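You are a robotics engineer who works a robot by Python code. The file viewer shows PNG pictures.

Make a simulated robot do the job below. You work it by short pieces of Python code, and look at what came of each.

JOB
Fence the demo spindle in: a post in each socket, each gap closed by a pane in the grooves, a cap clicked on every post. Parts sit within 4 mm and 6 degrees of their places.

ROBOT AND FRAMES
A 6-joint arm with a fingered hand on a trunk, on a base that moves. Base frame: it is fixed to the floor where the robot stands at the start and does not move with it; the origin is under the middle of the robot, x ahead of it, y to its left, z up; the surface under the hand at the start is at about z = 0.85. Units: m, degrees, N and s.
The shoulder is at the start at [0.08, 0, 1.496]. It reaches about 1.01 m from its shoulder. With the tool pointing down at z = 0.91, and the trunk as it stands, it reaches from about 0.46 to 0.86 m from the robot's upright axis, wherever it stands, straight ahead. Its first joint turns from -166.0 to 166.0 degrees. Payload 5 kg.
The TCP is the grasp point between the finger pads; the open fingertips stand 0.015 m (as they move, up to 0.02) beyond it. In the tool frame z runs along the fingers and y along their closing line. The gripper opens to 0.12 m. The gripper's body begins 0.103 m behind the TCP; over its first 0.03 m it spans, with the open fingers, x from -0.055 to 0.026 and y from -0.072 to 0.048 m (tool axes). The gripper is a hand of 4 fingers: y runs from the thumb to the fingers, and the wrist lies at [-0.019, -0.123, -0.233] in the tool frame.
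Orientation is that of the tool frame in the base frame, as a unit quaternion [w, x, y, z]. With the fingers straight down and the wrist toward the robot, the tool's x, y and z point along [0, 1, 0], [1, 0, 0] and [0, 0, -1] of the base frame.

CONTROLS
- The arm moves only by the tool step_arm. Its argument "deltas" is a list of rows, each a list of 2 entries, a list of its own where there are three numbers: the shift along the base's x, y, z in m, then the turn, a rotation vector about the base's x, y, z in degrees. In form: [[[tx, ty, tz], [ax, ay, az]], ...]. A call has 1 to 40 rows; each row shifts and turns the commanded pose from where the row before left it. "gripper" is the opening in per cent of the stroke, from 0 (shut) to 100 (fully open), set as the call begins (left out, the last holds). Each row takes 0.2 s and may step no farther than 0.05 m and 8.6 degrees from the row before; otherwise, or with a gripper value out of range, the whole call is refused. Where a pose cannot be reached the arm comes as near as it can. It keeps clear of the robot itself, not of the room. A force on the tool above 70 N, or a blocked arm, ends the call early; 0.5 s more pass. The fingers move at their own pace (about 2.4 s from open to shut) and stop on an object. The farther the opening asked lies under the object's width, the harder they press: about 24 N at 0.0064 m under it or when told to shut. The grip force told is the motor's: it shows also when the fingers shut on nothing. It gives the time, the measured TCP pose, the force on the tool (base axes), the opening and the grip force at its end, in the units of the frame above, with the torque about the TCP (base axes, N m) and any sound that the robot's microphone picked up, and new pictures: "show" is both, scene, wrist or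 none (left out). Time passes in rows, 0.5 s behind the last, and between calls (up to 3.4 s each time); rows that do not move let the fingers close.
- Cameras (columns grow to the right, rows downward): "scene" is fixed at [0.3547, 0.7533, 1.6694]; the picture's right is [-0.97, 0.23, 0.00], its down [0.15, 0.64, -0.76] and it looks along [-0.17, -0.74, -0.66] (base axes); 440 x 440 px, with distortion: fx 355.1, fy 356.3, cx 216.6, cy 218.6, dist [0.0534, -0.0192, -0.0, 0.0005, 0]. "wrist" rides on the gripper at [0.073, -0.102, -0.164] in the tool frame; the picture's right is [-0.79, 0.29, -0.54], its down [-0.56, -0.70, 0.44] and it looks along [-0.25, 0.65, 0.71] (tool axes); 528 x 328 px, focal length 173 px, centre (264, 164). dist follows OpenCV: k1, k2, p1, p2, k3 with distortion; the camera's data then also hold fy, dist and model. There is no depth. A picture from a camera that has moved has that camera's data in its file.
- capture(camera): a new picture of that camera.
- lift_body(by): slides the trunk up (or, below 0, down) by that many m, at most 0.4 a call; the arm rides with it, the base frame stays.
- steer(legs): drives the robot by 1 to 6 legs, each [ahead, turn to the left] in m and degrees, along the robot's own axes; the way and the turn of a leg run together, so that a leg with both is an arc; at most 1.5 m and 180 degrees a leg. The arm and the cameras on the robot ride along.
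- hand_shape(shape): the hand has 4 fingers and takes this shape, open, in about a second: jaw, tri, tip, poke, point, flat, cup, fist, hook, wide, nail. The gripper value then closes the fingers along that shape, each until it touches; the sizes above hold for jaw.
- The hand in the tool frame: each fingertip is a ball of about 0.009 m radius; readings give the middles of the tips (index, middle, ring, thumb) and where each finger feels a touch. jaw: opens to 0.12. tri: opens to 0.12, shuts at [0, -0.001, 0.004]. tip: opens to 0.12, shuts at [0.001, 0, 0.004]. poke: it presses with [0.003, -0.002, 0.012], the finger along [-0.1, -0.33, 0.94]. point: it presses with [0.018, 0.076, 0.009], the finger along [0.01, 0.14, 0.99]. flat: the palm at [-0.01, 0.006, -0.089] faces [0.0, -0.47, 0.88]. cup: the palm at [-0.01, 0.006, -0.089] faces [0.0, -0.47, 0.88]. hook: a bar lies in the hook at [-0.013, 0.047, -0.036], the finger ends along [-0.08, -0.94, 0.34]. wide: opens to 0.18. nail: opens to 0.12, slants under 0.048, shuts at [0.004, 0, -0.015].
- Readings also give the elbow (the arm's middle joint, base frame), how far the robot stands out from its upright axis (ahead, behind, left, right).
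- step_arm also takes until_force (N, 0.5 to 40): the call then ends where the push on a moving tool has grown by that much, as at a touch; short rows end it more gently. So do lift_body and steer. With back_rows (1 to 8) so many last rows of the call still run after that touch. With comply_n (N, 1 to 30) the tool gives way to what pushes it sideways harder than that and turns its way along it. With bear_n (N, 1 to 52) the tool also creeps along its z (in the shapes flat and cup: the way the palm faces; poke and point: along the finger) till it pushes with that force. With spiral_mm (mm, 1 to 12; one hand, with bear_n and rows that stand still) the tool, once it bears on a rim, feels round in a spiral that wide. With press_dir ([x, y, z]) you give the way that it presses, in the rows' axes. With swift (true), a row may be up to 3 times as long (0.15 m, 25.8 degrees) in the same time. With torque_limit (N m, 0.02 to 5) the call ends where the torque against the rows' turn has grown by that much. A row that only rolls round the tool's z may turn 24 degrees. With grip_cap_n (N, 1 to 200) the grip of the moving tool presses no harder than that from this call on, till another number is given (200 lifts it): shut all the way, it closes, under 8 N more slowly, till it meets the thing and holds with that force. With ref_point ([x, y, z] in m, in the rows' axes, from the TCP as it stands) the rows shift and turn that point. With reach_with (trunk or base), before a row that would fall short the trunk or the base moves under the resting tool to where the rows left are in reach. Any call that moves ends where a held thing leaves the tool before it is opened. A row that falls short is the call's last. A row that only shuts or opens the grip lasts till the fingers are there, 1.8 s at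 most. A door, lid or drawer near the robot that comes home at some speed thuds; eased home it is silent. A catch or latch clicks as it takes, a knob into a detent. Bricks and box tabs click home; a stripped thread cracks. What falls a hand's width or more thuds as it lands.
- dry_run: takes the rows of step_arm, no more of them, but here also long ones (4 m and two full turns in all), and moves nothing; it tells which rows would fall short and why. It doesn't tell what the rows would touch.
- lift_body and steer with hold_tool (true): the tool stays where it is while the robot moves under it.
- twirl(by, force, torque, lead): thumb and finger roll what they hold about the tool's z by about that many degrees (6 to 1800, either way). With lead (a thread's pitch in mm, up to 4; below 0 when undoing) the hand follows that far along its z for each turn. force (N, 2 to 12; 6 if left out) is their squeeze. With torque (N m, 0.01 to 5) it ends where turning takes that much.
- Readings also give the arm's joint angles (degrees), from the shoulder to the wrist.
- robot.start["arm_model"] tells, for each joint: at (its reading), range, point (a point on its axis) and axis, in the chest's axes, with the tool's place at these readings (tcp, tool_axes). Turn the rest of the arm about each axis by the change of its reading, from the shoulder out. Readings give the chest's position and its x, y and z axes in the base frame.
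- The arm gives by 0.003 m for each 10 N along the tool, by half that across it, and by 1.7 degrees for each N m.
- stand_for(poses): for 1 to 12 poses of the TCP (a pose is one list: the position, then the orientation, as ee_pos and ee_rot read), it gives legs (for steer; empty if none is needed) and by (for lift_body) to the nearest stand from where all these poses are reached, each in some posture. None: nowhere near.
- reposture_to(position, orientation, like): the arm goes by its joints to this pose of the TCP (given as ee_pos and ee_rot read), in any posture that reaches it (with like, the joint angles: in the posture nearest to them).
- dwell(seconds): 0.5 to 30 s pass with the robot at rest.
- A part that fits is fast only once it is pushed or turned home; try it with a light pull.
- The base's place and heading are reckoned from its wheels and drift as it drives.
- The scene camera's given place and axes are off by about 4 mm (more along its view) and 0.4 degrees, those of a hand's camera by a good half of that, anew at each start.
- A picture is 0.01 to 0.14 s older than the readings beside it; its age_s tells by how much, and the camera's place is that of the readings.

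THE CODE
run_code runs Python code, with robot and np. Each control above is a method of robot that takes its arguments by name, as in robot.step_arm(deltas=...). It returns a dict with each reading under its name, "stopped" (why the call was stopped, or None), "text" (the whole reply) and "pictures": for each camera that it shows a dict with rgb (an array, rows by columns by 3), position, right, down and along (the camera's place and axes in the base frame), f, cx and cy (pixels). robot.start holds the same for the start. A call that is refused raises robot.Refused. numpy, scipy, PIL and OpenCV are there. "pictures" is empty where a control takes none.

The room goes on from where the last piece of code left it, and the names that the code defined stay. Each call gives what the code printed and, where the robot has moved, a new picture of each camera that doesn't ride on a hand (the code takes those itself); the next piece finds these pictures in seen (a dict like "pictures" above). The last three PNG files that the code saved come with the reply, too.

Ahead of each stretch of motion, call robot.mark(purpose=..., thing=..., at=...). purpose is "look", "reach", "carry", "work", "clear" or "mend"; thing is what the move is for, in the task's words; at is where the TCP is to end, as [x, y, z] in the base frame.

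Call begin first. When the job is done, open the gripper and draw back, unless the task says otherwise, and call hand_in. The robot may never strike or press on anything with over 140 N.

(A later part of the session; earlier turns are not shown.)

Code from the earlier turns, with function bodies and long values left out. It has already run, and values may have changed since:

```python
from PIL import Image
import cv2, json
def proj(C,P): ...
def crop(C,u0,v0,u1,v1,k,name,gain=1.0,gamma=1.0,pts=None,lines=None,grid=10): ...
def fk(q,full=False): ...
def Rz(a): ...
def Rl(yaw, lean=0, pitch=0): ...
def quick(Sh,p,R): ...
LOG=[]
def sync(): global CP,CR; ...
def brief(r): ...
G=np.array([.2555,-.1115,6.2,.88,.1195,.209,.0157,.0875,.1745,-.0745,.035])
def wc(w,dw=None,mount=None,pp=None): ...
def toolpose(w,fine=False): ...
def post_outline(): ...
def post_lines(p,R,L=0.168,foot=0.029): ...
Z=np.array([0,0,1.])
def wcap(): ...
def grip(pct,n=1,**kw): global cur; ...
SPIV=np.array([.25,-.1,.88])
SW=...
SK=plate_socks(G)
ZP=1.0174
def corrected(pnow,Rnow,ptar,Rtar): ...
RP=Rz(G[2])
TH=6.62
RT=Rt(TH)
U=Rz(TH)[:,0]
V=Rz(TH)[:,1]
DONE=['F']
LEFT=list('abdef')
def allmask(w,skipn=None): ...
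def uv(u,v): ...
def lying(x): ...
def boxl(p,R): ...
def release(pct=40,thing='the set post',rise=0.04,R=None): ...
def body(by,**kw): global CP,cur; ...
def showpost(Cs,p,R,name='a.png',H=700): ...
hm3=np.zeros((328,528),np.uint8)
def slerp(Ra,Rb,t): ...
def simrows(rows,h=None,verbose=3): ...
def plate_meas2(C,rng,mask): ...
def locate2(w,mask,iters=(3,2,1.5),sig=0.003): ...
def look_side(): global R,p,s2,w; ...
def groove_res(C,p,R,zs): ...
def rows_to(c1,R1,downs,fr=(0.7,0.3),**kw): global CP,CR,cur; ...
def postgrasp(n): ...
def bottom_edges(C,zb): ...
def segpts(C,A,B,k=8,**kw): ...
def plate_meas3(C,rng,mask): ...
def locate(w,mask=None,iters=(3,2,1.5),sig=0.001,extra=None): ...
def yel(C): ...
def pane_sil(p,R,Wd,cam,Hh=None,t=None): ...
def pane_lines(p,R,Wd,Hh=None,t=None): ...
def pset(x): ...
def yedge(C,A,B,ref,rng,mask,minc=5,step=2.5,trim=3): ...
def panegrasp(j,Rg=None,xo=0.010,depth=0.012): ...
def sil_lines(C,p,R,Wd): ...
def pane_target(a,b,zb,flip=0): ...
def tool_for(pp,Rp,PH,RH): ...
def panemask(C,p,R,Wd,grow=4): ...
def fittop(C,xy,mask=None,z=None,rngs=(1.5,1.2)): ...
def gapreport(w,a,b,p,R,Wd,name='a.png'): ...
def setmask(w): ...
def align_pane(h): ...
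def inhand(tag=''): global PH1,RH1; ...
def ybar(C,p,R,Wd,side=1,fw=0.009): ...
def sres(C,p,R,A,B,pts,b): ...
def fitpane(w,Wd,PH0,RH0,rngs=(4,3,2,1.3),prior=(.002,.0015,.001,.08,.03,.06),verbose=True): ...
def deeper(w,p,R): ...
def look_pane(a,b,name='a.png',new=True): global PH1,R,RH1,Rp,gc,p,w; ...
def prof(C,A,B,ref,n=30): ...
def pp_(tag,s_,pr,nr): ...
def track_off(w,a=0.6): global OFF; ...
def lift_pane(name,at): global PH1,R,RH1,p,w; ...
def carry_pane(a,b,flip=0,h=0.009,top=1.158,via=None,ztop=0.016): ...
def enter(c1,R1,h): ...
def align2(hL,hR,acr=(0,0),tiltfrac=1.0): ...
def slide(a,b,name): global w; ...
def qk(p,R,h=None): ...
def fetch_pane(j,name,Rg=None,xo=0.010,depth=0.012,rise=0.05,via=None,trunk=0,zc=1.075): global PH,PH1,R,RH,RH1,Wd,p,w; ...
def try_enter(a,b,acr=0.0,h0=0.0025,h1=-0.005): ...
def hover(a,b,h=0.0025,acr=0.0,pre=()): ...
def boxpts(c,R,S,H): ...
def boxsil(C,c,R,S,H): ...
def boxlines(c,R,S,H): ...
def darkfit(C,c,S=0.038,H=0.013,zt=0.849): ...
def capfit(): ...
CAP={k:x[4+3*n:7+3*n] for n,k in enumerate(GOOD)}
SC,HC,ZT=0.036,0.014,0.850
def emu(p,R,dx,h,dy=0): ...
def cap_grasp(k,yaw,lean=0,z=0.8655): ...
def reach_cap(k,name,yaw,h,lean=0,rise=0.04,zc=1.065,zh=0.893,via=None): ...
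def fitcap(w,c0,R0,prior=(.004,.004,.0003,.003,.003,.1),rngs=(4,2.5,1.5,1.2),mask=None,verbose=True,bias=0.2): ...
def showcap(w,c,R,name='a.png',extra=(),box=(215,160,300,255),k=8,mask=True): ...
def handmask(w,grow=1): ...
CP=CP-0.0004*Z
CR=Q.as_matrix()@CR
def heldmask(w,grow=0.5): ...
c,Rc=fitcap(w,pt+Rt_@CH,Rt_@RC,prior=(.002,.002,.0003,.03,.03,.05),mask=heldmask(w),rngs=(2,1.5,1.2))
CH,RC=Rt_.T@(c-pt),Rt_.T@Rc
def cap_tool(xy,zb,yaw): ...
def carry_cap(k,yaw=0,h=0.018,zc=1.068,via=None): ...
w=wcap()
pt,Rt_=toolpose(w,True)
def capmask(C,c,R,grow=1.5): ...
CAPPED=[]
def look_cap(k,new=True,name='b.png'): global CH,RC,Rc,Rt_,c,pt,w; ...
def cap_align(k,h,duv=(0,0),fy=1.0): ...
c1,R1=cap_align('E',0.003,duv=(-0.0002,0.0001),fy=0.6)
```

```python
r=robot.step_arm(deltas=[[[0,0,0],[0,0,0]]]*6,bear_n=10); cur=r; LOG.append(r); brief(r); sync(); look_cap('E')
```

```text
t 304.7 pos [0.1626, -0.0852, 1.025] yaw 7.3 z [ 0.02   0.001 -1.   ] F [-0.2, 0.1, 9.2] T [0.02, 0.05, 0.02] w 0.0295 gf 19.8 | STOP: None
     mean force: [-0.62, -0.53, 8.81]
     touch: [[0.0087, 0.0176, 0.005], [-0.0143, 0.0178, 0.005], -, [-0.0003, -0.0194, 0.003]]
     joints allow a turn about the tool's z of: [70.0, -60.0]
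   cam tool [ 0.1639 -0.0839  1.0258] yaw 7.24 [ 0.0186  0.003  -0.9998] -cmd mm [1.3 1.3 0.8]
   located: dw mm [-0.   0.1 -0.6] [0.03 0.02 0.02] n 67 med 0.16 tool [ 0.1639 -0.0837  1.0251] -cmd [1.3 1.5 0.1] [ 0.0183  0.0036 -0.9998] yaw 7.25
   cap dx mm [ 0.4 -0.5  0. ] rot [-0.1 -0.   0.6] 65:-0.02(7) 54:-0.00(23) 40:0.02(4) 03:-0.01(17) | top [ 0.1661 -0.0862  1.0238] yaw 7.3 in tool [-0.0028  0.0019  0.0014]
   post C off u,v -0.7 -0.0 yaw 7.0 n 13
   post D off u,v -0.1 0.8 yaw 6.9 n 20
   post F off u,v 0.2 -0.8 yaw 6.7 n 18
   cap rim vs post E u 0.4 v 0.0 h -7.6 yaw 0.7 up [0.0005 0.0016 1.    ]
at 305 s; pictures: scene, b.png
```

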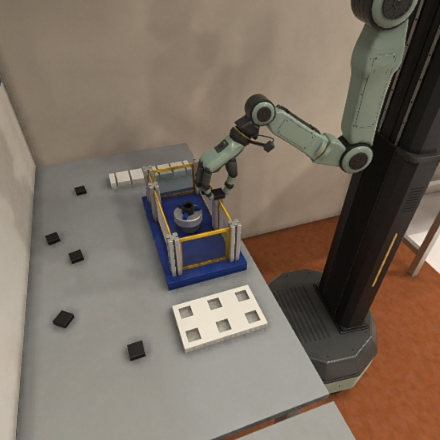

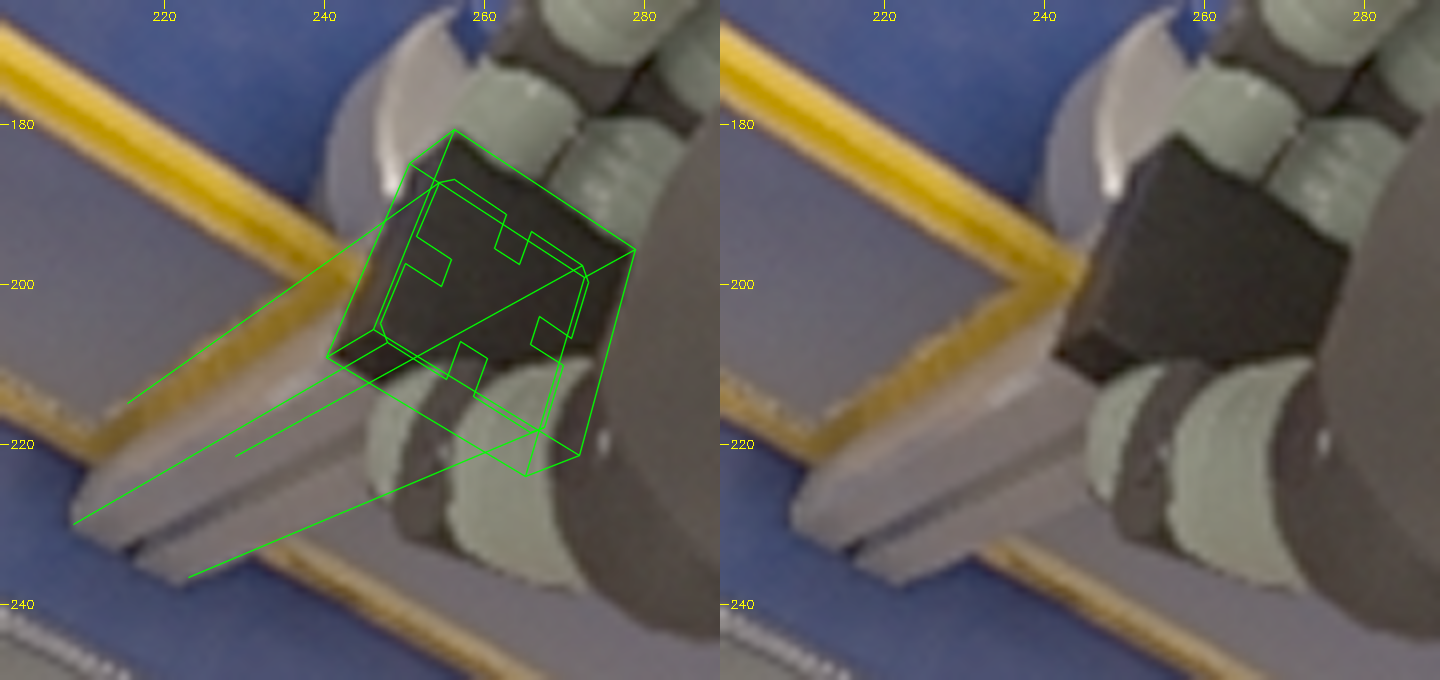

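```python
w0=w
r=robot.step_arm(deltas=[[[0,0,0.002],[0,0,0]]]*3+[[[0,0,0],[0,0,0]]]*4,until_force=20); cur=r; LOG.append(r); brief(r); sync(); look_cap('E')
C=wc(w,w['dw']); u,v=proj(C,np.r_[SK['E'],0.8801])[0].astype(int)
Image.fromarray(np.hstack([crop(wc(x_,x_['dw']),u-30,v-25,u+20,v+20,12,None,gamma=0.7) for x_ in (w0,w)])).save('a.png')
```

```text
t 306.3 pos [0.1627, -0.0839, 1.0267] yaw 7.2 z [ 0.014  0.004 -1.   ] F [0.8, 0.5, -1.7] T [-0.02, -0.04, -0.02] w 0.0291 gf 20.0 | STOP: None
     mean force: [0.02, -0.51, -1.28]
     touch: [[0.0086, 0.0178, 0.005], [-0.014, 0.0176, 0.0052], -, [-0.0008, -0.0189, 0.0028]]
     joints allow a turn about the tool's z of: [70.0, -60.0]
   cam tool [ 0.1635 -0.0831  1.0269] yaw 7.33 [ 0.0147  0.0046 -0.9999] -cmd mm [0.8 0.8 0.2]
   located: dw mm [-0.2 -0.6 -0.6] [-0.03  0.03 -0.01] n 67 med 0.12 tool [ 0.1632 -0.0837  1.0262] -cmd [ 0.5  0.2 -0.5] [ 0.0142  0.0041 -0.9999] yaw 7.32
   cap dx mm [-0.6  0.6 -0. ] rot [ 0.   0.  -0.7] 65:0.02(8) 54:-0.03(23) 40:0.04(4) 03:0.03(17) | top [ 0.1649 -0.0857  1.0249] yaw 6.7 in tool [-0.0022  0.0013  0.0014]
   post C off u,v -0.5 0.2 yaw 7.0 n 14
   post D off u,v -0.0 0.9 yaw 7.0 n 20
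   post F off u,v 0.2 -0.9 yaw 6.5 n 18
   cap rim vs post E u -0.8 v 0.7 h -6.5 yaw 0.0 up [0.0053 0.0007 1.    ]
at 306 s; pictures: scene, b.png, a.png
```

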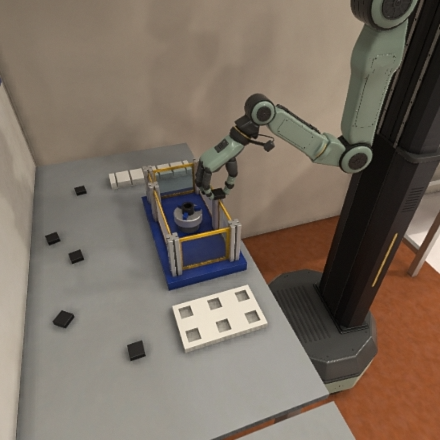

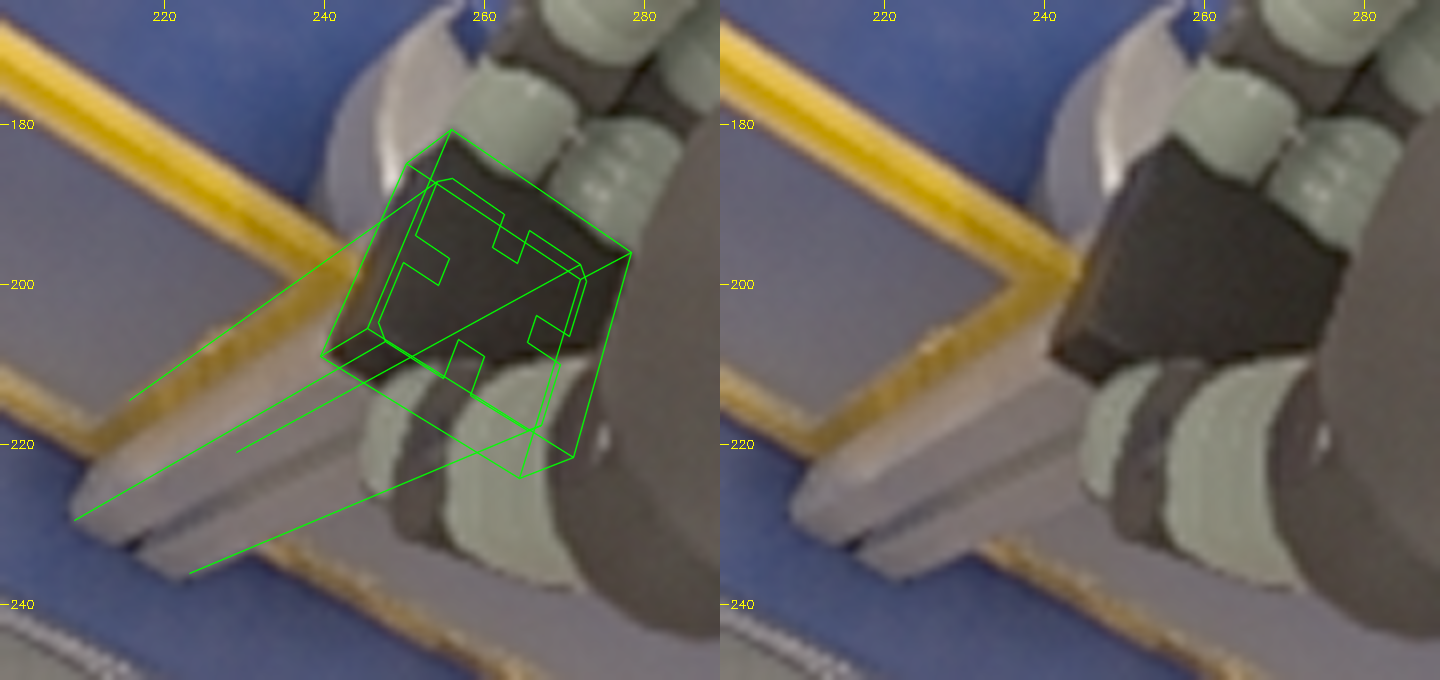

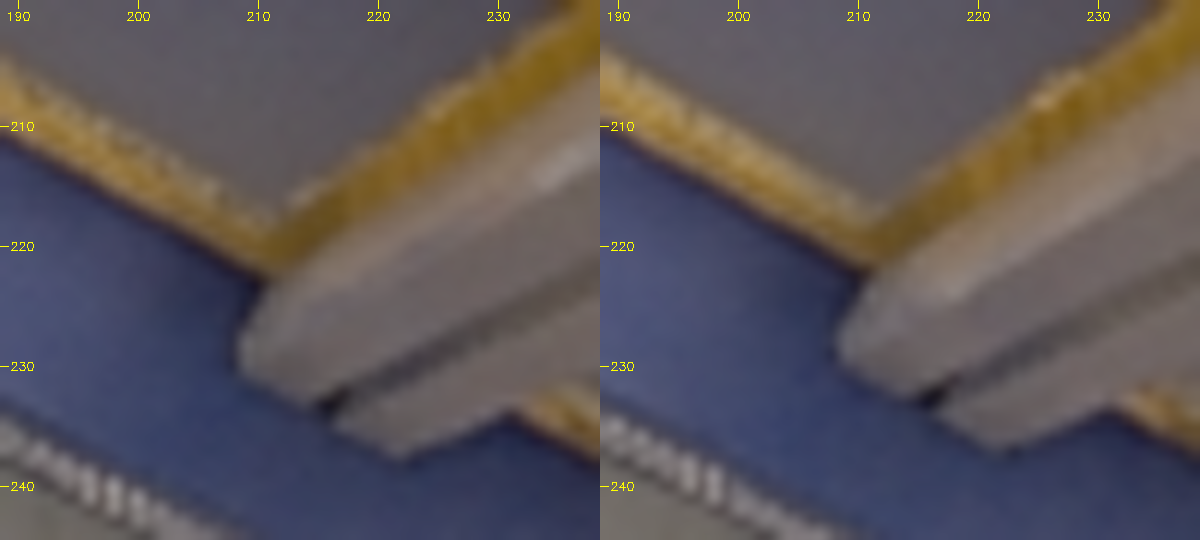

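```python
r=robot.step_arm(deltas=[[[0,0,-0.002],[0,0,0]]]); cur=r; LOG.append(r); brief(r); CP=CP-0.002*Z
ok=release(pct=44,thing='the capped post'); CAPPED.append('E')
OFF=np.array([0.0012,-0.0007,-0.0008])
if ok:
    ok=reach_cap(5,'cap beyond the tray',8,1.41,rise=0.03,zc=1.065); print(ok)
    w=wcap(); c,Rc=fitcap(w,np.r_[CAP[5][:2],ZT+HC],Rz(CAP[5][2])); showcap(w,c,Rc)
```

```text
t 306.7 pos [0.163, -0.0839, 1.0263] yaw 7.2 z [ 0.014  0.004 -1.   ] F [0.2, 0.4, 2.1] T [0.03, -0.04, 0.03] w 0.0291 gf 19.8 | STOP: None
     touch: [[0.0085, 0.0181, 0.0047], [-0.0139, 0.0184, 0.0053], -, [-0.0002, -0.0188, 0.0026]]
     joints allow a turn about the tool's z of: [70.0, -60.0]
t 308.4 pos [0.1616, -0.0841, 1.0245] yaw 7.2 z [ 0.014  0.004 -1.   ] F [0.4, -0.6, 0.0] T [-0.01, -0.01, -0.01] w 0.0518 gf 0.1 | STOP: None
     mean force: [0.4, 0.02, 0.87]
     joints allow a turn about the tool's z of: [70.0, -60.0]
     tips [[0.0082, 0.0346, 0.0047], [-0.0141, 0.0363, 0.0045], [-0.0355, 0.0361, -0.0002], [-0.0009, -0.0371, 0.004]]
t 309.4 pos [0.1631, -0.0836, 1.0543] yaw 7.2 z [ 0.014  0.004 -1.   ] F [-0.3, 0.5, 0.2] T [-0.04, -0.02, 0.03] w 0.052 gf 0.0 | STOP: None
     joints allow a turn about the tool's z of: [60.0, -60.0]
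     err mm [ 0.4  0.3 -0.4] J [4.7, -7.3, 0.0, 137.4, 7.0, -92.7, -8.6]
t 312.8 pos [0.4445, 0.2805, 0.987] yaw 8.0 z [ 0.013  0.002 -1.   ] F [-0.3, 0.2, -0.9] T [0.0, -0.01, 0.04] w 0.052 gf 0.0 | STOP: None
     joints allow a turn about the tool's z of: [30.0, -60.0]
     err mm [-1.4 -0.  -1. ] J [-31.1, 44.0, 0.0, 49.1, -16.6, -58.8, 28.0]
t 314.6 pos [0.4444, 0.2809, 0.8936] yaw 8.0 z [ 0.012  0.005 -1.   ] F [-0.5, -0.5, -0.6] T [0.0, 0.01, 0.01] w 0.052 gf 0.0 | STOP: None
     err mm [-1.5  0.4 -0.2] J [-31.1, 44.1, 0.0, 48.9, -16.6, -58.6, 28.1] chest [-0.3103, -0.1006, 1.411]
True
   cam tool [0.4452 0.2809 0.8924] yaw 8.16 [ 0.0132  0.004  -0.9999] -cmd mm [-0.8  0.4 -1.4]
   cap dx mm [-0.3 -0.4  0.1] rot [ 0.  -0.   0.3] 65:-0.00(12) 54:-0.14(22) 40:0.02(2) 03:-0.03(22) 32:-0.12(15) | top [0.4473 0.2764 0.8641] yaw 8.3 in tool [-0.0048  0.0011  0.0284]
at 315 s; pictures: scene, a.png
```

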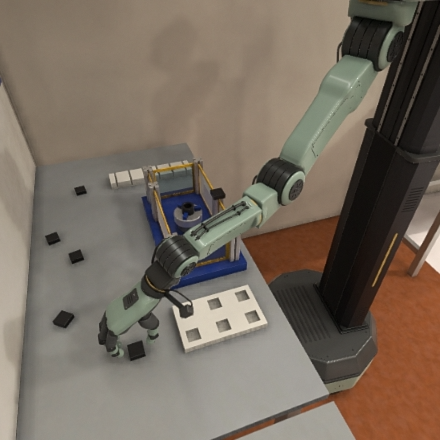

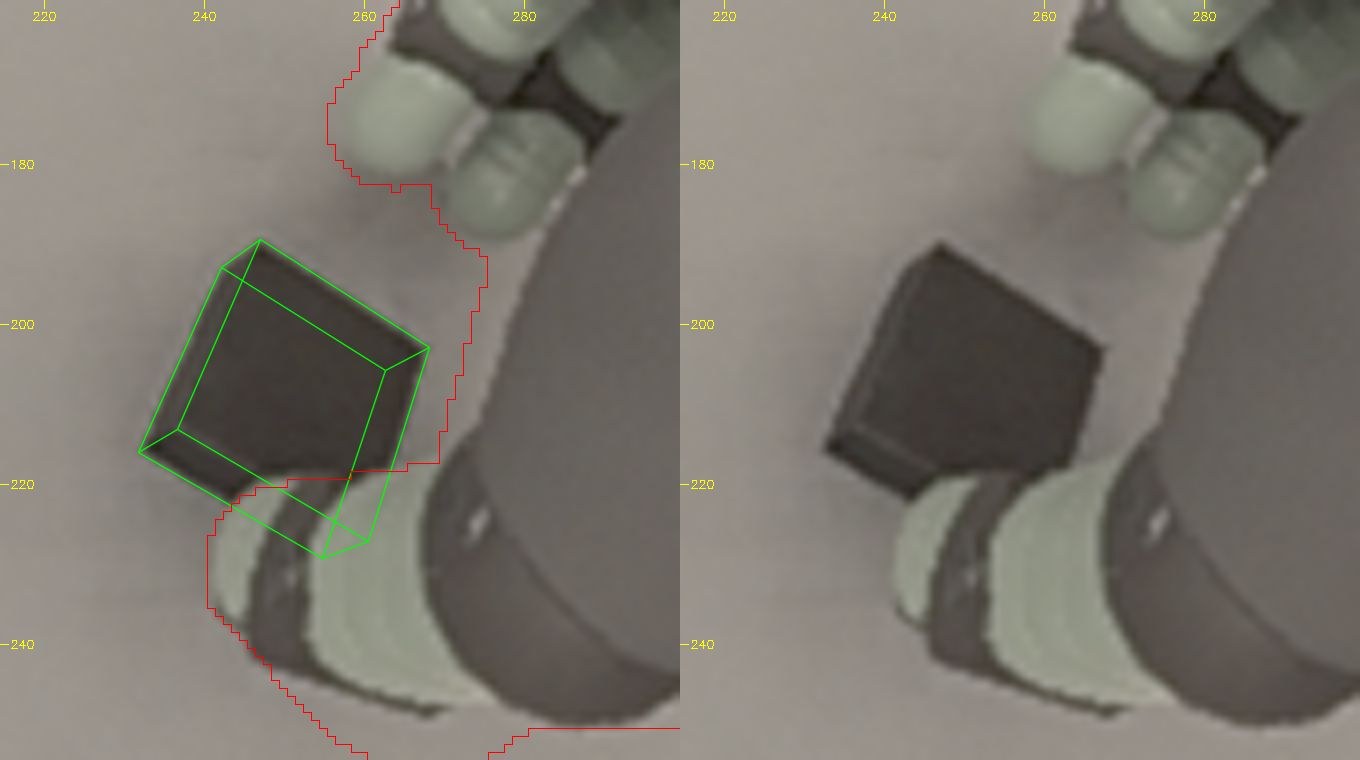

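```python
def take_cap(zt=0.8660,xo=0.0028,yo=0.0012):
    global w,c,Rc,CH,RC,pt,Rt_,cur,CP,CR
    pt,Rt_=toolpose(w,True)
    ey=(np.degrees(np.arctan2(Rc[1,0],Rc[0,0])-np.arctan2(Rt_[1,1],Rt_[0,1]))+45)%90-45
    tg=c[:2]+(xo*Rt_[:,0]-yo*Rt_[:,1])[:2]; z0=(pt[2]+cur['ee_pos'][2]+CP[2]-0.0005)/3
    d=np.r_[tg-pt[:2],zt-z0]; print('   shift mm',(d*1e3).round(1),'turn %.1f'%ey)
    fr=(0.3,0.35,0.22,0.09,0.04); fx=(0.5,0.5,0,0,0)
    rows=[[[d[0]*b,d[1]*b,d[2]*a],[0,0,ey*b]] for a,b in zip(fr,fx)]
    r=robot.step_arm(deltas=rows); cur=r; LOG.append(r); brief(r); CP=CP+d; CR=Rz(ey)@CR
    if r['stopped'] or r['contact_force'][2]>5: return False
    w=wcap(); c,Rc=fitcap(w,c,Rc); pt,Rt_=toolpose(w,True); q=Rt_.T@(c-pt)
    if abs(q[0]+xo)>0.003 or abs(q[1]-yo)>0.004 or not -0.001<q[2]<0.003: print('CHECK'); showcap(w,c,Rc); return False
    r=grip(0,grip_cap_n=20)
    w=wcap(); c,Rc=fitcap(w,c,Rc,prior=(.004,.004,.0003,.003,.003,.1),mask=heldmask(w),rngs=(2.5,1.5,1.2)); pt,Rt_=toolpose(w,True); CH,RC=Rt_.T@(c-pt),Rt_.T@Rc
    showcap(w,c,Rc,mask=False)
    return 0.027<r['grip_width']<0.034 and r['grip_force']>15
ok=take_cap(); print(ok,CH)
if ok:
    robot.mark(purpose='carry',thing='cap to the near left post',at=np.r_[SK['D'],1.025].tolist())
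    r=body(0.09)
    w=wcap(); pt,Rt_=toolpose(w,True); c,Rc=fitcap(w,pt+Rt_@CH,Rt_@RC,prior=(.002,.002,.0003,.03,.03,.05),mask=heldmask(w),rngs=(2,1.5,1.2)); showcap(w,c,Rc,'b.png',mask=False)
```

```text
shift mm [  0.5  -1.9 -27.1] turn 0.1
t 315.8 pos [0.4459, 0.2789, 0.8664] yaw 8.0 z [ 0.012  0.005 -1.   ] F [-0.6, 0.2, 0.0] T [-0.01, 0.01, 0.03] w 0.052 gf 0.2 | STOP: None
     joints allow a turn about the tool's z of: [20.0, -50.0]
   cam tool [0.447  0.2784 0.8653] yaw 8.23 [ 0.0135  0.0052 -0.9999] -cmd mm [ 0.6 -0.2 -1.4]
   cap dx mm [1.  0.3 0. ] rot [ 0.  -0.   0.2] 65:-0.03(19) 54:-0.08(23) 40:0.10(4) 03:-0.08(22) | top [0.4483 0.2769 0.8641] yaw 8.4 in tool [-0.0016  0.001   0.0012]
t 317.1 pos [0.4459, 0.279, 0.8664] yaw 8.0 z [ 0.012  0.005 -1.   ] F [-0.5, -0.5, 0.4] T [0.0, -0.02, -0.01] w 0.0318 gf 20.0 | STOP: None
     mean force: [0.14, -0.07, 0.19]
     touch: [[0.0076, 0.0174, 0.0048], [-0.0136, 0.0181, 0.0054], -, [-0.0002, -0.0196, 0.0037]]
     joints allow a turn about the tool's z of: [20.0, -50.0]
     tips [[0.0075, 0.0238, 0.0051], [-0.0144, 0.0228, 0.0053], [-0.035, 0.0192, -0.0003], [-0.0002, -0.0271, 0.0034]]
   cam tool [0.447  0.2785 0.8653] yaw 8.22 [ 0.0134  0.0054 -0.9999] -cmd mm [ 0.5 -0.1 -1.4]
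   cap dx mm [-1.1 -0.2  0. ] rot [-0.  -0.   0.2] 65:-0.02(8) 54:-0.07(23) 40:0.06(4) 03:-0.14(17) | top [0.4472 0.2765 0.8642] yaw 8.6 in tool [-0.002  -0.0001  0.0011]
True [-0.002  -0.0001  0.0011]
t 318.7 pos [0.4472, 0.2778, 0.9553] yaw 8.2 z [ 0.011  0.004 -1.   ] F [0.7, 1.0, -0.8] T [0.02, -0.04, -0.03] w 0.03 gf 20.1 | STOP: None
     touch: [[0.0079, 0.0178, 0.0047], [-0.0144, 0.0155, 0.0054], -, [0.0, -0.0195, 0.0035]]
     err mm [ 0.7 -0.8 -1.4] J [-30.9, 44.5, 0.0, 43.5, -17.4, -53.9, 29.5] chest [-0.3105, -0.1017, 1.4999]
   cam tool [0.4471 0.2779 0.9555] yaw 8.05 [ 0.0127  0.0034 -0.9999] -cmd mm [ 0.6 -0.7 -1.2]
   cap dx mm [ 0.4  0.1 -0. ] rot [-0.7  0.1 -1.5] 65:0.01(9) 54:-0.07(23) 40:0.05(3) 03:0.01(17) | top [0.4477 0.2761 0.9544] yaw 7.0 in tool [-0.0019  0.0004  0.0011]
at 319 s; pictures: scene, a.png, b.png
```

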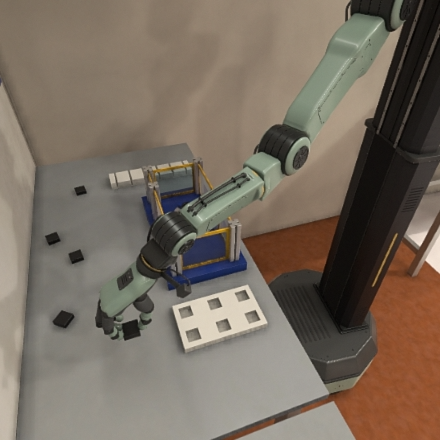

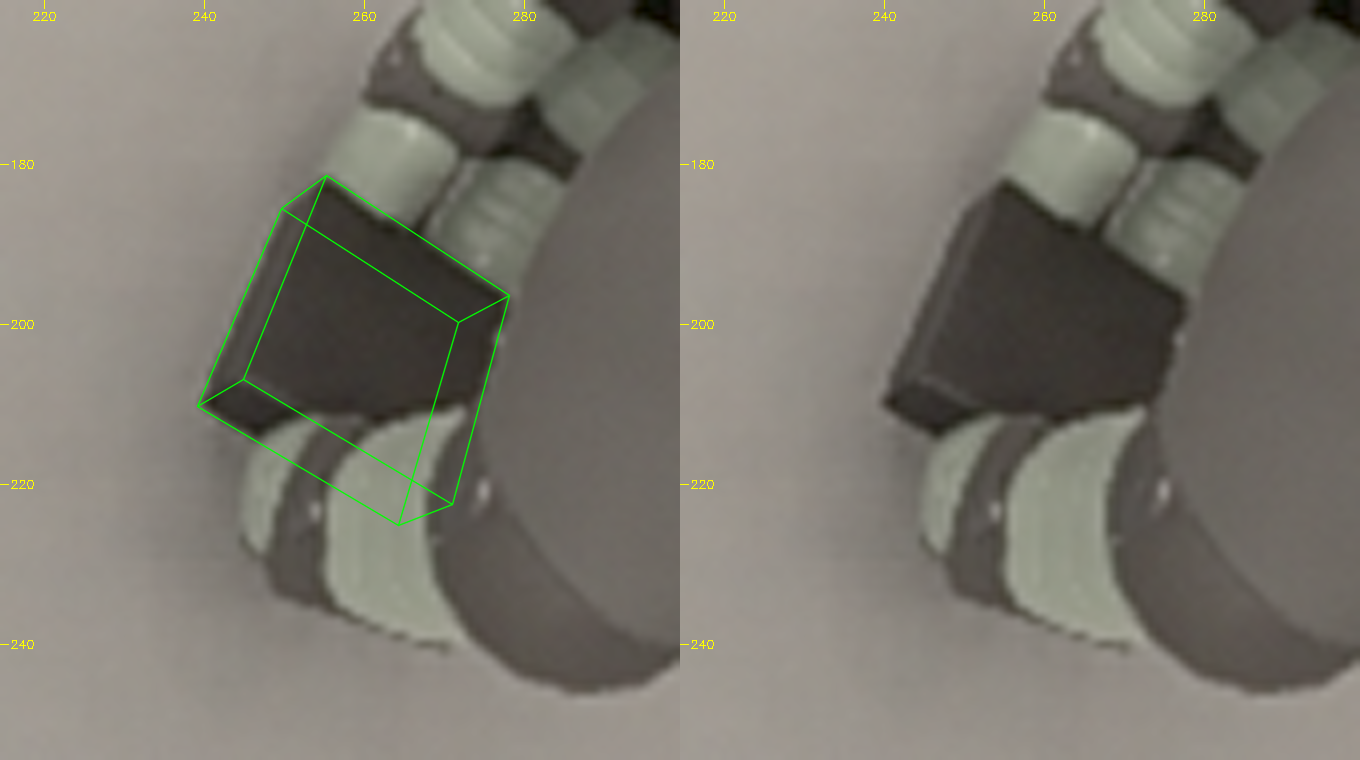

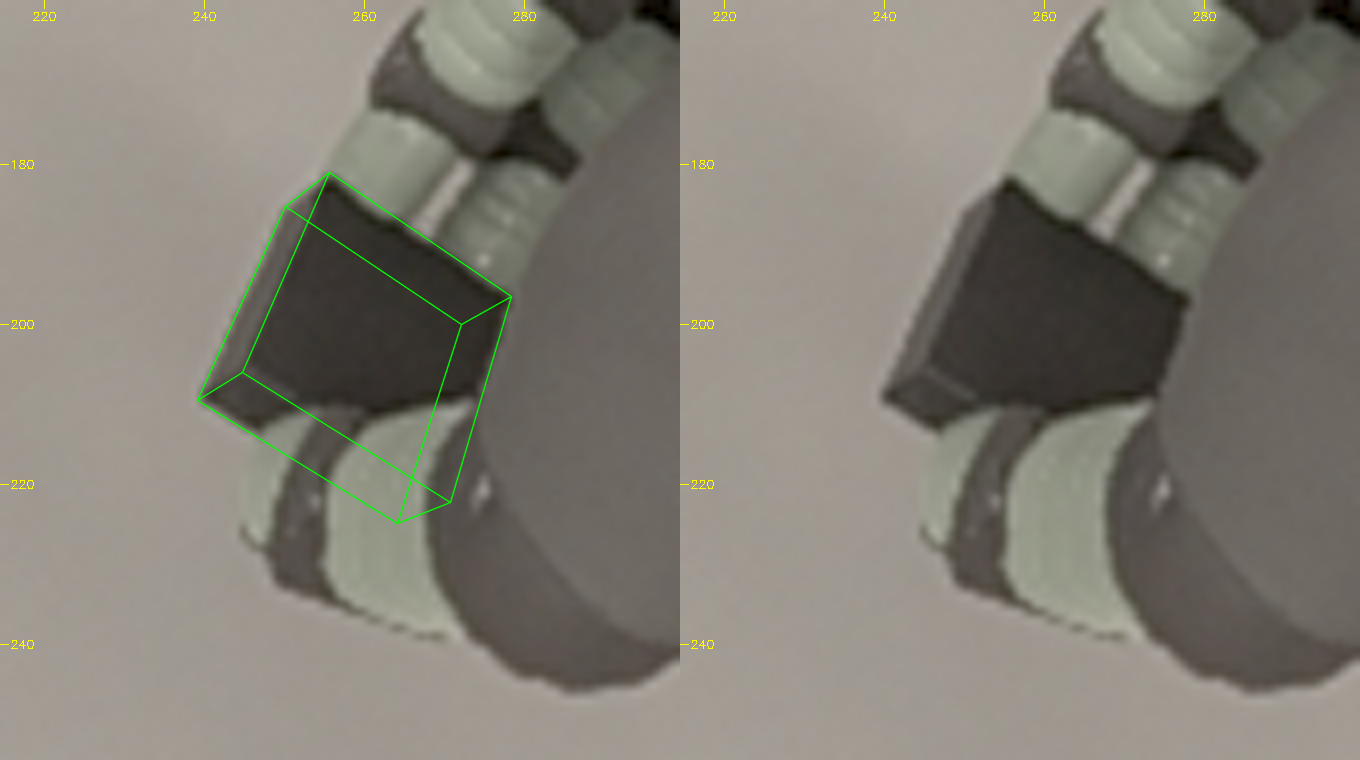

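```python
c,Rc=fitcap(w,pt+Rt_@CH,Rt_@RC,prior=(.002,.002,.0002,.005,.005,.05),mask=heldmask(w),rngs=(1.5,1.2)); CH,RC=Rt_.T@(c-pt),Rt_.T@Rc
ok=carry_cap('D',h=0.008,zc=1.062)
if ok: look_cap('D')
```

```text
cap dx mm [ 0.4 -0.  -0. ] rot [-0.  -0.  -1.3] 65:0.02(9) 54:-0.06(23) 40:0.08(4) 03:-0.01(17) | top [0.4477 0.276  0.9544] yaw 7.1 in tool [-0.002   0.0003  0.0011]
J6 min -95.5 elbow 49.9 134.1
t 321.6 pos [0.1466, 0.0545, 1.0419] yaw 7.5 z [ 0.014  0.004 -1.   ] F [0.3, 0.3, -0.7] T [-0.01, 0.01, 0.0] w 0.0297 gf 19.8 | STOP: None
     touch: [[0.0071, 0.0166, 0.0048], [-0.014, 0.0169, 0.0045], -, [-0.0003, -0.0199, 0.0034]]
     joints allow a turn about the tool's z of: [50.0, -80.0]
     err mm [-1.1 -0.8  0.6] J [-24.2, -6.6, 0.0, 135.1, -10.4, -91.8, 13.5]
   cam tool [0.1479 0.0553 1.0401] yaw 7.73 [ 0.0128  0.0048 -0.9999] -cmd mm [ 0.1 -0.  -1.3]
   located: dw mm [ 0.3 -0.2  0.1] [ 0.   -0.02 -0.03] n 65 med 0.24 tool [0.1482 0.0551 1.0402] -cmd [ 0.4 -0.2 -1.2] [ 0.0131  0.0048 -0.9999] yaw 7.69
   cap dx mm [ 0.2 -0.3 -0. ] rot [-0.1  0.1  0. ] 65:0.07(9) 54:-0.20(22) 40:0.17(3) 03:0.09(17) | top [0.149  0.0529 1.039 ] yaw 6.7 in tool [-0.0023  0.0005  0.0012]
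   post C off u,v -0.7 0.5 yaw 7.0 n 7
   cap rim vs post D u -0.5 v 0.2 h 7.6 yaw 0.1 up [0.0019 0.003  1.    ]
at 322 s; pictures: scene, b.png
```

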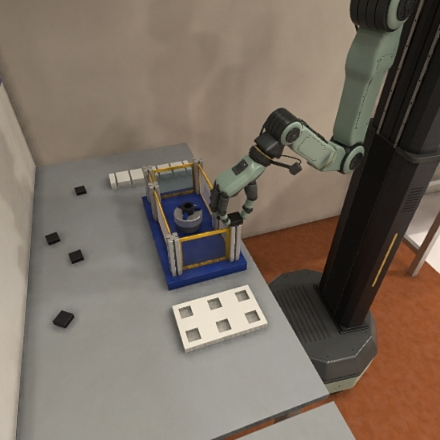

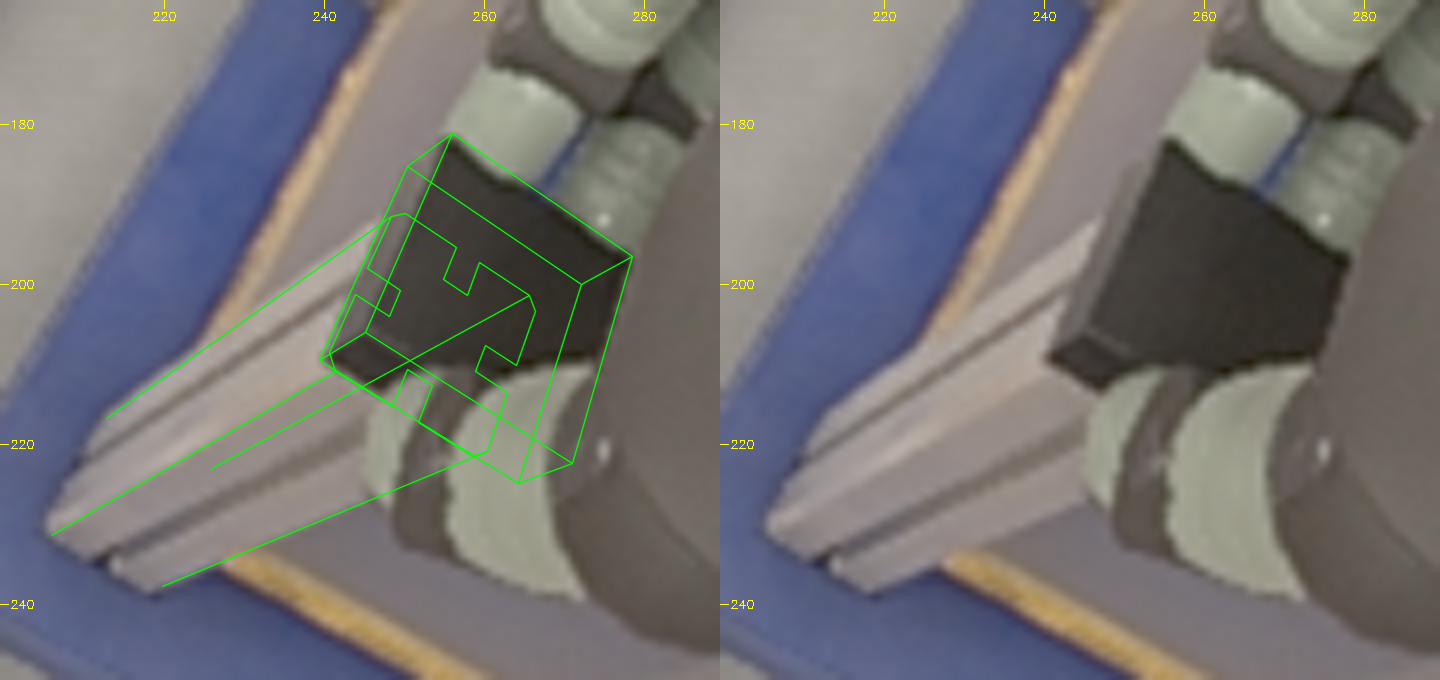

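```python
def press_cap(k,duv=(0,0),F=8):
    robot.mark(purpose='work',thing='press the cap onto its post',at=np.r_[CP[:2],1.025].tolist())
    c1,R1=cap_align(k,0.002,duv=duv,fy=0.7); print('   corr mm',((c1-CP)*1e3).round(1))
    r=rows_to(c1,R1,[0.0015]*11,fr=(0.55,0.35,0.1),until_force=F); snap='snap' in r['text'] or 'click' in r['text']
    look_cap(k); h=(c-HC*Rc[:,2])[2]-ZP; print('snap',snap,'depth %.1f'%(h*1e3)); return snap and h<-0.006
def pull_cap(k):
    global cur,CP
    robot.mark(purpose='work',thing='try the cap with a light pull',at=(CP+0.002*Z).tolist())
    r=robot.step_arm(deltas=[[[0,0,0.0015],[0,0,0]]]*2+[[[0,0,0],[0,0,0]]]*4); cur=r; LOG.append(r); brief(r); CP=CP+0.003*Z
    look_cap(k); return r
ok=press_cap('D',duv=(-0.0002,0.0006))
if ok: r=pull_cap('D')
```

```text
corr mm [ 0.2  0.4 -5.6]
t 324.8 pos [0.1482, 0.055, 1.0259] yaw 7.7 z [ 0.02   0.014 -1.   ] F [0.5, -0.3, 2.3] T [0.0, -0.02, -0.01] w 0.0295 gf 20.0 | STOP: stopped in row 13: the force on the tool changed by as much as was asked; the commanded pose now lies on the row's line, as far along as the tool got
     touch: [[0.0075, 0.0173, 0.0058], [-0.0141, 0.0172, 0.0051], -, [0.0006, -0.0206, 0.0028]]
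     joints allow a turn about the tool's z of: [50.0, -80.0]
     heard: snap
     stopped in row 13: the force on the tool changed by as much as was asked; the commanded pose now lies on the row's line, as far along as the tool got
   cam tool [0.1472 0.0551 1.0256] yaw 7.65 [ 0.0216  0.0113 -0.9997] -cmd mm [-1.   0.1 -0.3]
   located: dw mm [0.5 0.6 0.1] [ 0.06 -0.03 -0.02] n 65 med 0.25 tool [0.1478 0.0557 1.0256] -cmd [-0.4  0.7 -0.3] [ 0.0221  0.0123 -0.9997] yaw 7.62
   cap dx mm [-0.  -0.1 -0. ] rot [-0.  -0.   0.6] 65:0.03(8) 54:-0.13(23) 40:0.10(4) 03:0.03(17) | top [0.1486 0.0534 1.0245] yaw 7.3 in tool [-0.0024  0.0005  0.0012]
   post C off u,v -0.7 0.8 yaw 6.7 n 6
   cap rim vs post D u -0.7 v 0.8 h -6.9 yaw 0.6 up [-0.0073 -0.0037  1.    ]
snap True depth -6.9
t 326.0 pos [0.1478, 0.0546, 1.0278] yaw 7.7 z [ 0.017  0.014 -1.   ] F [0.8, 0.0, -2.1] T [-0.01, 0.04, 0.0] w 0.029 gf 20.2 | STOP: None
     mean force: [0.25, -0.17, -2.18]
     touch: [[0.0077, 0.017, 0.0043], [-0.0136, 0.0171, 0.0051], -, [-0.0001, -0.0202, 0.0026]]
     joints allow a turn about the tool's z of: [50.0, -80.0]
   cam tool [0.1492 0.0547 1.0283] yaw 7.64 [ 0.0204  0.0133 -0.9997] -cmd mm [ 1.  -0.3 -0.6]
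   located: dw mm [-0.9  0.6 -0.3] [ 0.06  0.08 -0.01] n 65 med 0.17 tool [0.1481 0.0554 1.0278] -cmd [-0.1  0.4 -1.1] [ 0.0189  0.0143 -0.9997] yaw 7.63
   cap dx mm [-0.5  0.5 -0. ] rot [ 0.   0.1 -0.2] 65:0.03(9) 54:-0.14(23) 40:0.11(4) 03:0.13(18) | top [0.1483 0.0535 1.0266] yaw 7.1 in tool [-0.0019 -0.      0.0012]
   post C off u,v 0.5 0.6 yaw 7.2 n 6
   cap rim vs post D u -1.1 v 0.9 h -4.8 yaw 0.5 up [-0.0023 -0.0062  1.    ]
at 326 s; pictures: scene, b.png
```

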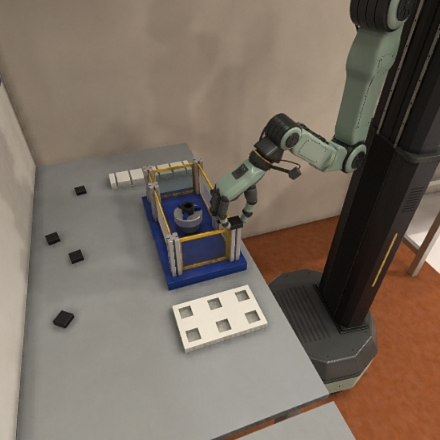

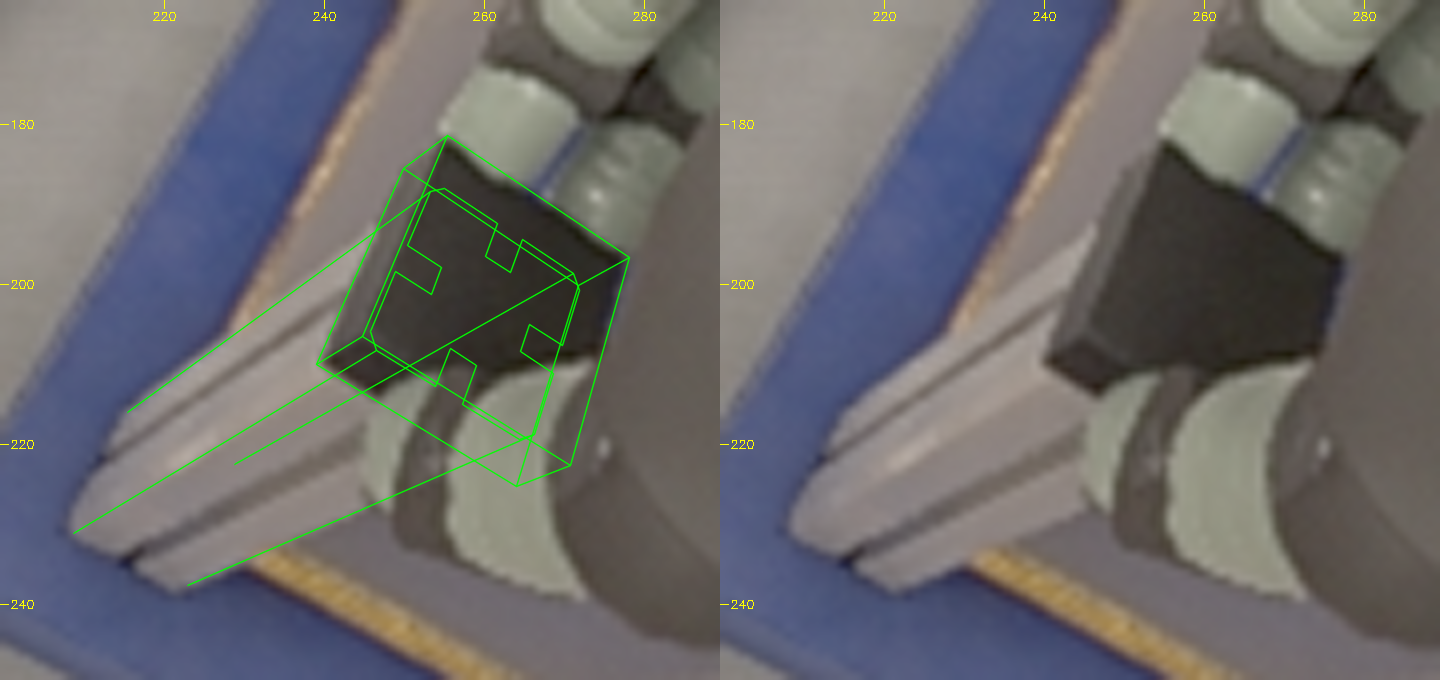

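```python
def leave_cap(k,down=0.0042):
    global cur,CP
    r=robot.step_arm(deltas=[[[0,0,-down*.6],[0,0,0]],[[0,0,-down*.4],[0,0,0]],[[0,0,0],[0,0,0]]]); cur=r; LOG.append(r); brief(r); CP=CP-down*Z
    if r['contact_force'][2]<0.8: print('NOT BEARING'); return False
    ok=release(pct=44,thing='the capped post'); CAPPED.append(k); return ok
print(leave_cap('D'))
for dx in (0.12,0.14,0.16):
    print('dx',dx)
    for k,yaw,lean in ((4,-32,0),(4,58,0),(3,18,0),(2,-69,0),(2,21,0),(1,15,0),(1,-75,0)):
        print('  cap',k,yaw,[(h,np.round(quick(np.array([-0.231+dx,-0.102,h]),np.r_[CAP[k][:2],0.866],Rl(yaw,lean))[:2]).astype(int).tolist()) for h in (1.46,1.42,1.38,1.34,1.30)])
    for k in 'CBAF':
        print('  post',k,[(h,np.round(quick(np.array([-0.231+dx,-0.102,h]),np.r_[SK[k],1.06],RT)[:2]).astype(int).tolist(),emu(np.r_[SK[k],1.015],RT,dx,h)[:12]) for h in (1.54,1.50,1.46,1.42)])
```

```text
t 326.7 pos [0.148, 0.0549, 1.0268] yaw 7.5 z [ 0.023  0.011 -1.   ] F [-0.3, 0.3, 3.8] T [0.01, 0.02, -0.02] w 0.0291 gf 19.8 | STOP: None
     touch: [[0.0083, 0.0163, 0.0052], [-0.0138, 0.0173, 0.0057], -, [-0.0003, -0.0197, 0.0033]]
     joints allow a turn about the tool's z of: [50.0, -80.0]
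t 328.6 pos [0.1479, 0.055, 1.0267] yaw 7.5 z [ 0.022  0.013 -1.   ] F [-0.1, 0.3, 0.7] T [-0.02, 0.03, -0.01] w 0.0528 gf 0.2 | STOP: None
     mean force: [0.19, -0.07, 0.93]
     joints allow a turn about the tool's z of: [50.0, -80.0]
     tips [[0.0073, 0.0348, 0.0043], [-0.0144, 0.0356, 0.0039], [-0.0354, 0.0363, -0.0001], [-0.0005, -0.0372, 0.0029]]
True
dx 0.12
  cap 4 -32 [(1.46, [-13, 0]), (1.42, [-11, 0]), (1.38, [25, 59]), (1.34, [38, 67]), (1.3, [45, 73])]
  cap 4 58 [(1.46, [-14, 0]), (1.42, [-12, 0]), (1.38, [-11, 0]), (1.34, [29, 58]), (1.3, [39, 65])]
  cap 3 18 [(1.46, [49, 46]), (1.42, [57, 53]), (1.38, [64, 59]), (1.34, [69, 65]), (1.3, [73, 71])]
  cap 2 -69 [(1.46, [-17, 0]), (1.42, [-16, 0]), (1.38, [-14, 0]), (1.34, [-13, 0]), (1.3, [-12, 0])]
  cap 2 21 [(1.46, [-14, 0]), (1.42, [-13, 0]), (1.38, [-11, 0]), (1.34, [21, 47]), (1.3, [34, 56])]
  cap 1 15 [(1.46, [-16, 0]), (1.42, [-14, 0]), (1.38, [-13, 0]), (1.34, [-11, 0]), (1.3, [-10, 0])]
  cap 1 -75 [(1.46, [-15, 0]), (1.42, [-13, 0]), (1.38, [-12, 0]), (1.34, [-10, 0]), (1.3, [29, 66])]
  post C [(1.54, [124, 82], 'ok'), (1.5, [128, 89], 'ok'), (1.46, [131, 97], 'ok'), (1.42, [134, 104], 'ok')]
  post B [(1.54, [122, 83], 'ok'), (1.5, [126, 90], 'ok'), (1.46, [129, 97], 'ok'), (1.42, [132, 104], 'ok')]
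  post A [(1.54, [113, 85], 'ok'), (1.5, [117, 91], 'ok'), (1.46, [120, 97], 'ok'), (1.42, [123, 103], 'ok')]
  post F [(1.54, [132, 96], 'ok'), (1.5, [136, 102], 'ok'), (1.46, [140, 109], 'ok'), (1.42, [143, 116], 'would fall s')]
dx 0.14
  cap 4 -32 [(1.46, [-11, 0]), (1.42, [26, 57]), (1.38, [40, 65]), (1.34, [48, 71]), (1.3, [54, 77])]
  cap 4 58 [(1.46, [-12, 0]), (1.42, [-10, 0]), (1.38, [33, 56]), (1.34, [43, 63]), (1.3, [49, 69])]
  cap 3 18 [(1.46, [56, 49]), (1.42, [64, 56]), (1.38, [70, 62]), (1.34, [75, 68]), (1.3, [79, 73])]
  cap 2 -69 [(1.46, [-16, 0]), (1.42, [-14, 0]), (1.38, [-12, 0]), (1.34, [-11, 0]), (1.3, [19, 70])]
  cap 2 21 [(1.46, [-13, 0]), (1.42, [-11, 0]), (1.38, [27, 47]), (1.34, [39, 55]), (1.3, [46, 62])]
  cap 1 15 [(1.46, [-14, 0]), (1.42, [-13, 0]), (1.38, [-11, 0]), (1.34, [23, 55]), (1.3, [35, 63])]
  cap 1 -75 [(1.46, [-13, 0]), (1.42, [-11, 0]), (1.38, [18, 55]), (1.34, [35, 65]), (1.3, [43, 72])]
  post C [(1.54, [127, 83], 'ok'), (1.5, [131, 90], 'ok'), (1.46, [134, 98], 'ok'), (1.42, [137, 105], 'ok')]
  post B [(1.54, [124, 84], 'ok'), (1.5, [129, 91], 'ok'), (1.46, [132, 98], 'ok'), (1.42, [135, 105], 'ok')]
  post A [(1.54, [116, 86], 'ok'), (1.5, [120, 92], 'ok'), (1.46, [123, 99], 'ok'), (1.42, [126, 105], 'ok')]
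  post F [(1.54, [133, 97], 'ok'), (1.5, [138, 104], 'ok'), (1.46, [142, 111], 'would fall s'), (1.42, [145, 118], 'would fall s')]
dx 0.16
  cap 4 -32 [(1.46, [22, 53]), (1.42, [40, 63]), (1.38, [49, 69]), (1.34, [55, 75]), (1.3, [60, 80])]
  cap 4 58 [(1.46, [-10, 0]), (1.42, [34, 54]), (1.38, [45, 61]), (1.34, [52, 67]), (1.3, [57, 73])]
  cap 3 18 [(1.46, [63, 52]), (1.42, [70, 58]), (1.38, [75, 64]), (1.34, [80, 70]), (1.3, [84, 76])]
  cap 2 -69 [(1.46, [-14, 0]), (1.42, [-12, 0]), (1.38, [-11, 0]), (1.34, [29, 72]), (1.3, [39, 78])]
  cap 2 21 [(1.46, [-11, 0]), (1.42, [29, 45]), (1.38, [42, 54]), (1.34, [49, 60]), (1.3, [55, 66])]
  cap 1 15 [(1.46, [-13, 0]), (1.42, [-11, 0]), (1.38, [26, 54]), (1.34, [38, 62]), (1.3, [45, 68])]
  cap 1 -75 [(1.46, [-12, 0]), (1.42, [21, 54]), (1.38, [38, 64]), (1.34, [46, 70]), (1.3, [52, 75])]
  post C [(1.54, [129, 83], 'ok'), (1.5, [133, 91], 'ok'), (1.46, [137, 98], 'ok'), (1.42, [140, 106], 'ok')]
  post B [(1.54, [127, 84], 'ok'), (1.5, [131, 92], 'ok'), (1.46, [135, 99], 'ok'), (1.42, [138, 107], 'ok')]
  post A [(1.54, [119, 87], 'ok'), (1.5, [123, 94], 'ok'), (1.46, [126, 100], 'ok'), (1.42, [129, 107], 'ok')]
  post F [(1.54, [135, 98], 'ok'), (1.5, [139, 105], 'ok'), (1.46, [143, 112], 'would fall s'), (1.42, [147, 120], 'would fall s')]
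at 329 s; pictures: scene
```

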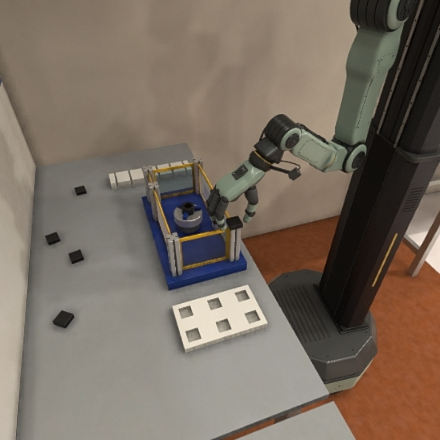

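```python
print(G, RP, SPIV, SW, DONE, LEFT)
q=np.array(cur['joint angles']); print(fk(q,True)[2])
```

```text
[ 0.2566 -0.111   6.625   0.8801  0.12    0.21    0.0156  0.0875  0.175  -0.075   0.035 ] [[ 0.9933 -0.1154  0.    ]
 [ 0.1154  0.9933  0.    ]
 [ 0.      0.      1.    ]] [ 0.25 -0.1   0.88] [ 0.0076 -0.0011 -0.0051 -0.0012  0.0058  0.0091] ['F', 'A', 'E', 'D', 'B', 'C'] []
[[ 0.0799  0.0002  0.1051]
 [ 0.0799  0.0002  0.0001]
 [ 0.064  -0.007  -0.1208]
 [ 0.0619 -0.0079 -0.4084]
 [ 0.1634  0.0374 -0.3771]
 [ 0.3356  0.1145 -0.2436]
 [ 0.3785  0.1203 -0.2986]]
at 329 s; pictures: none, as the robot has not moved
```

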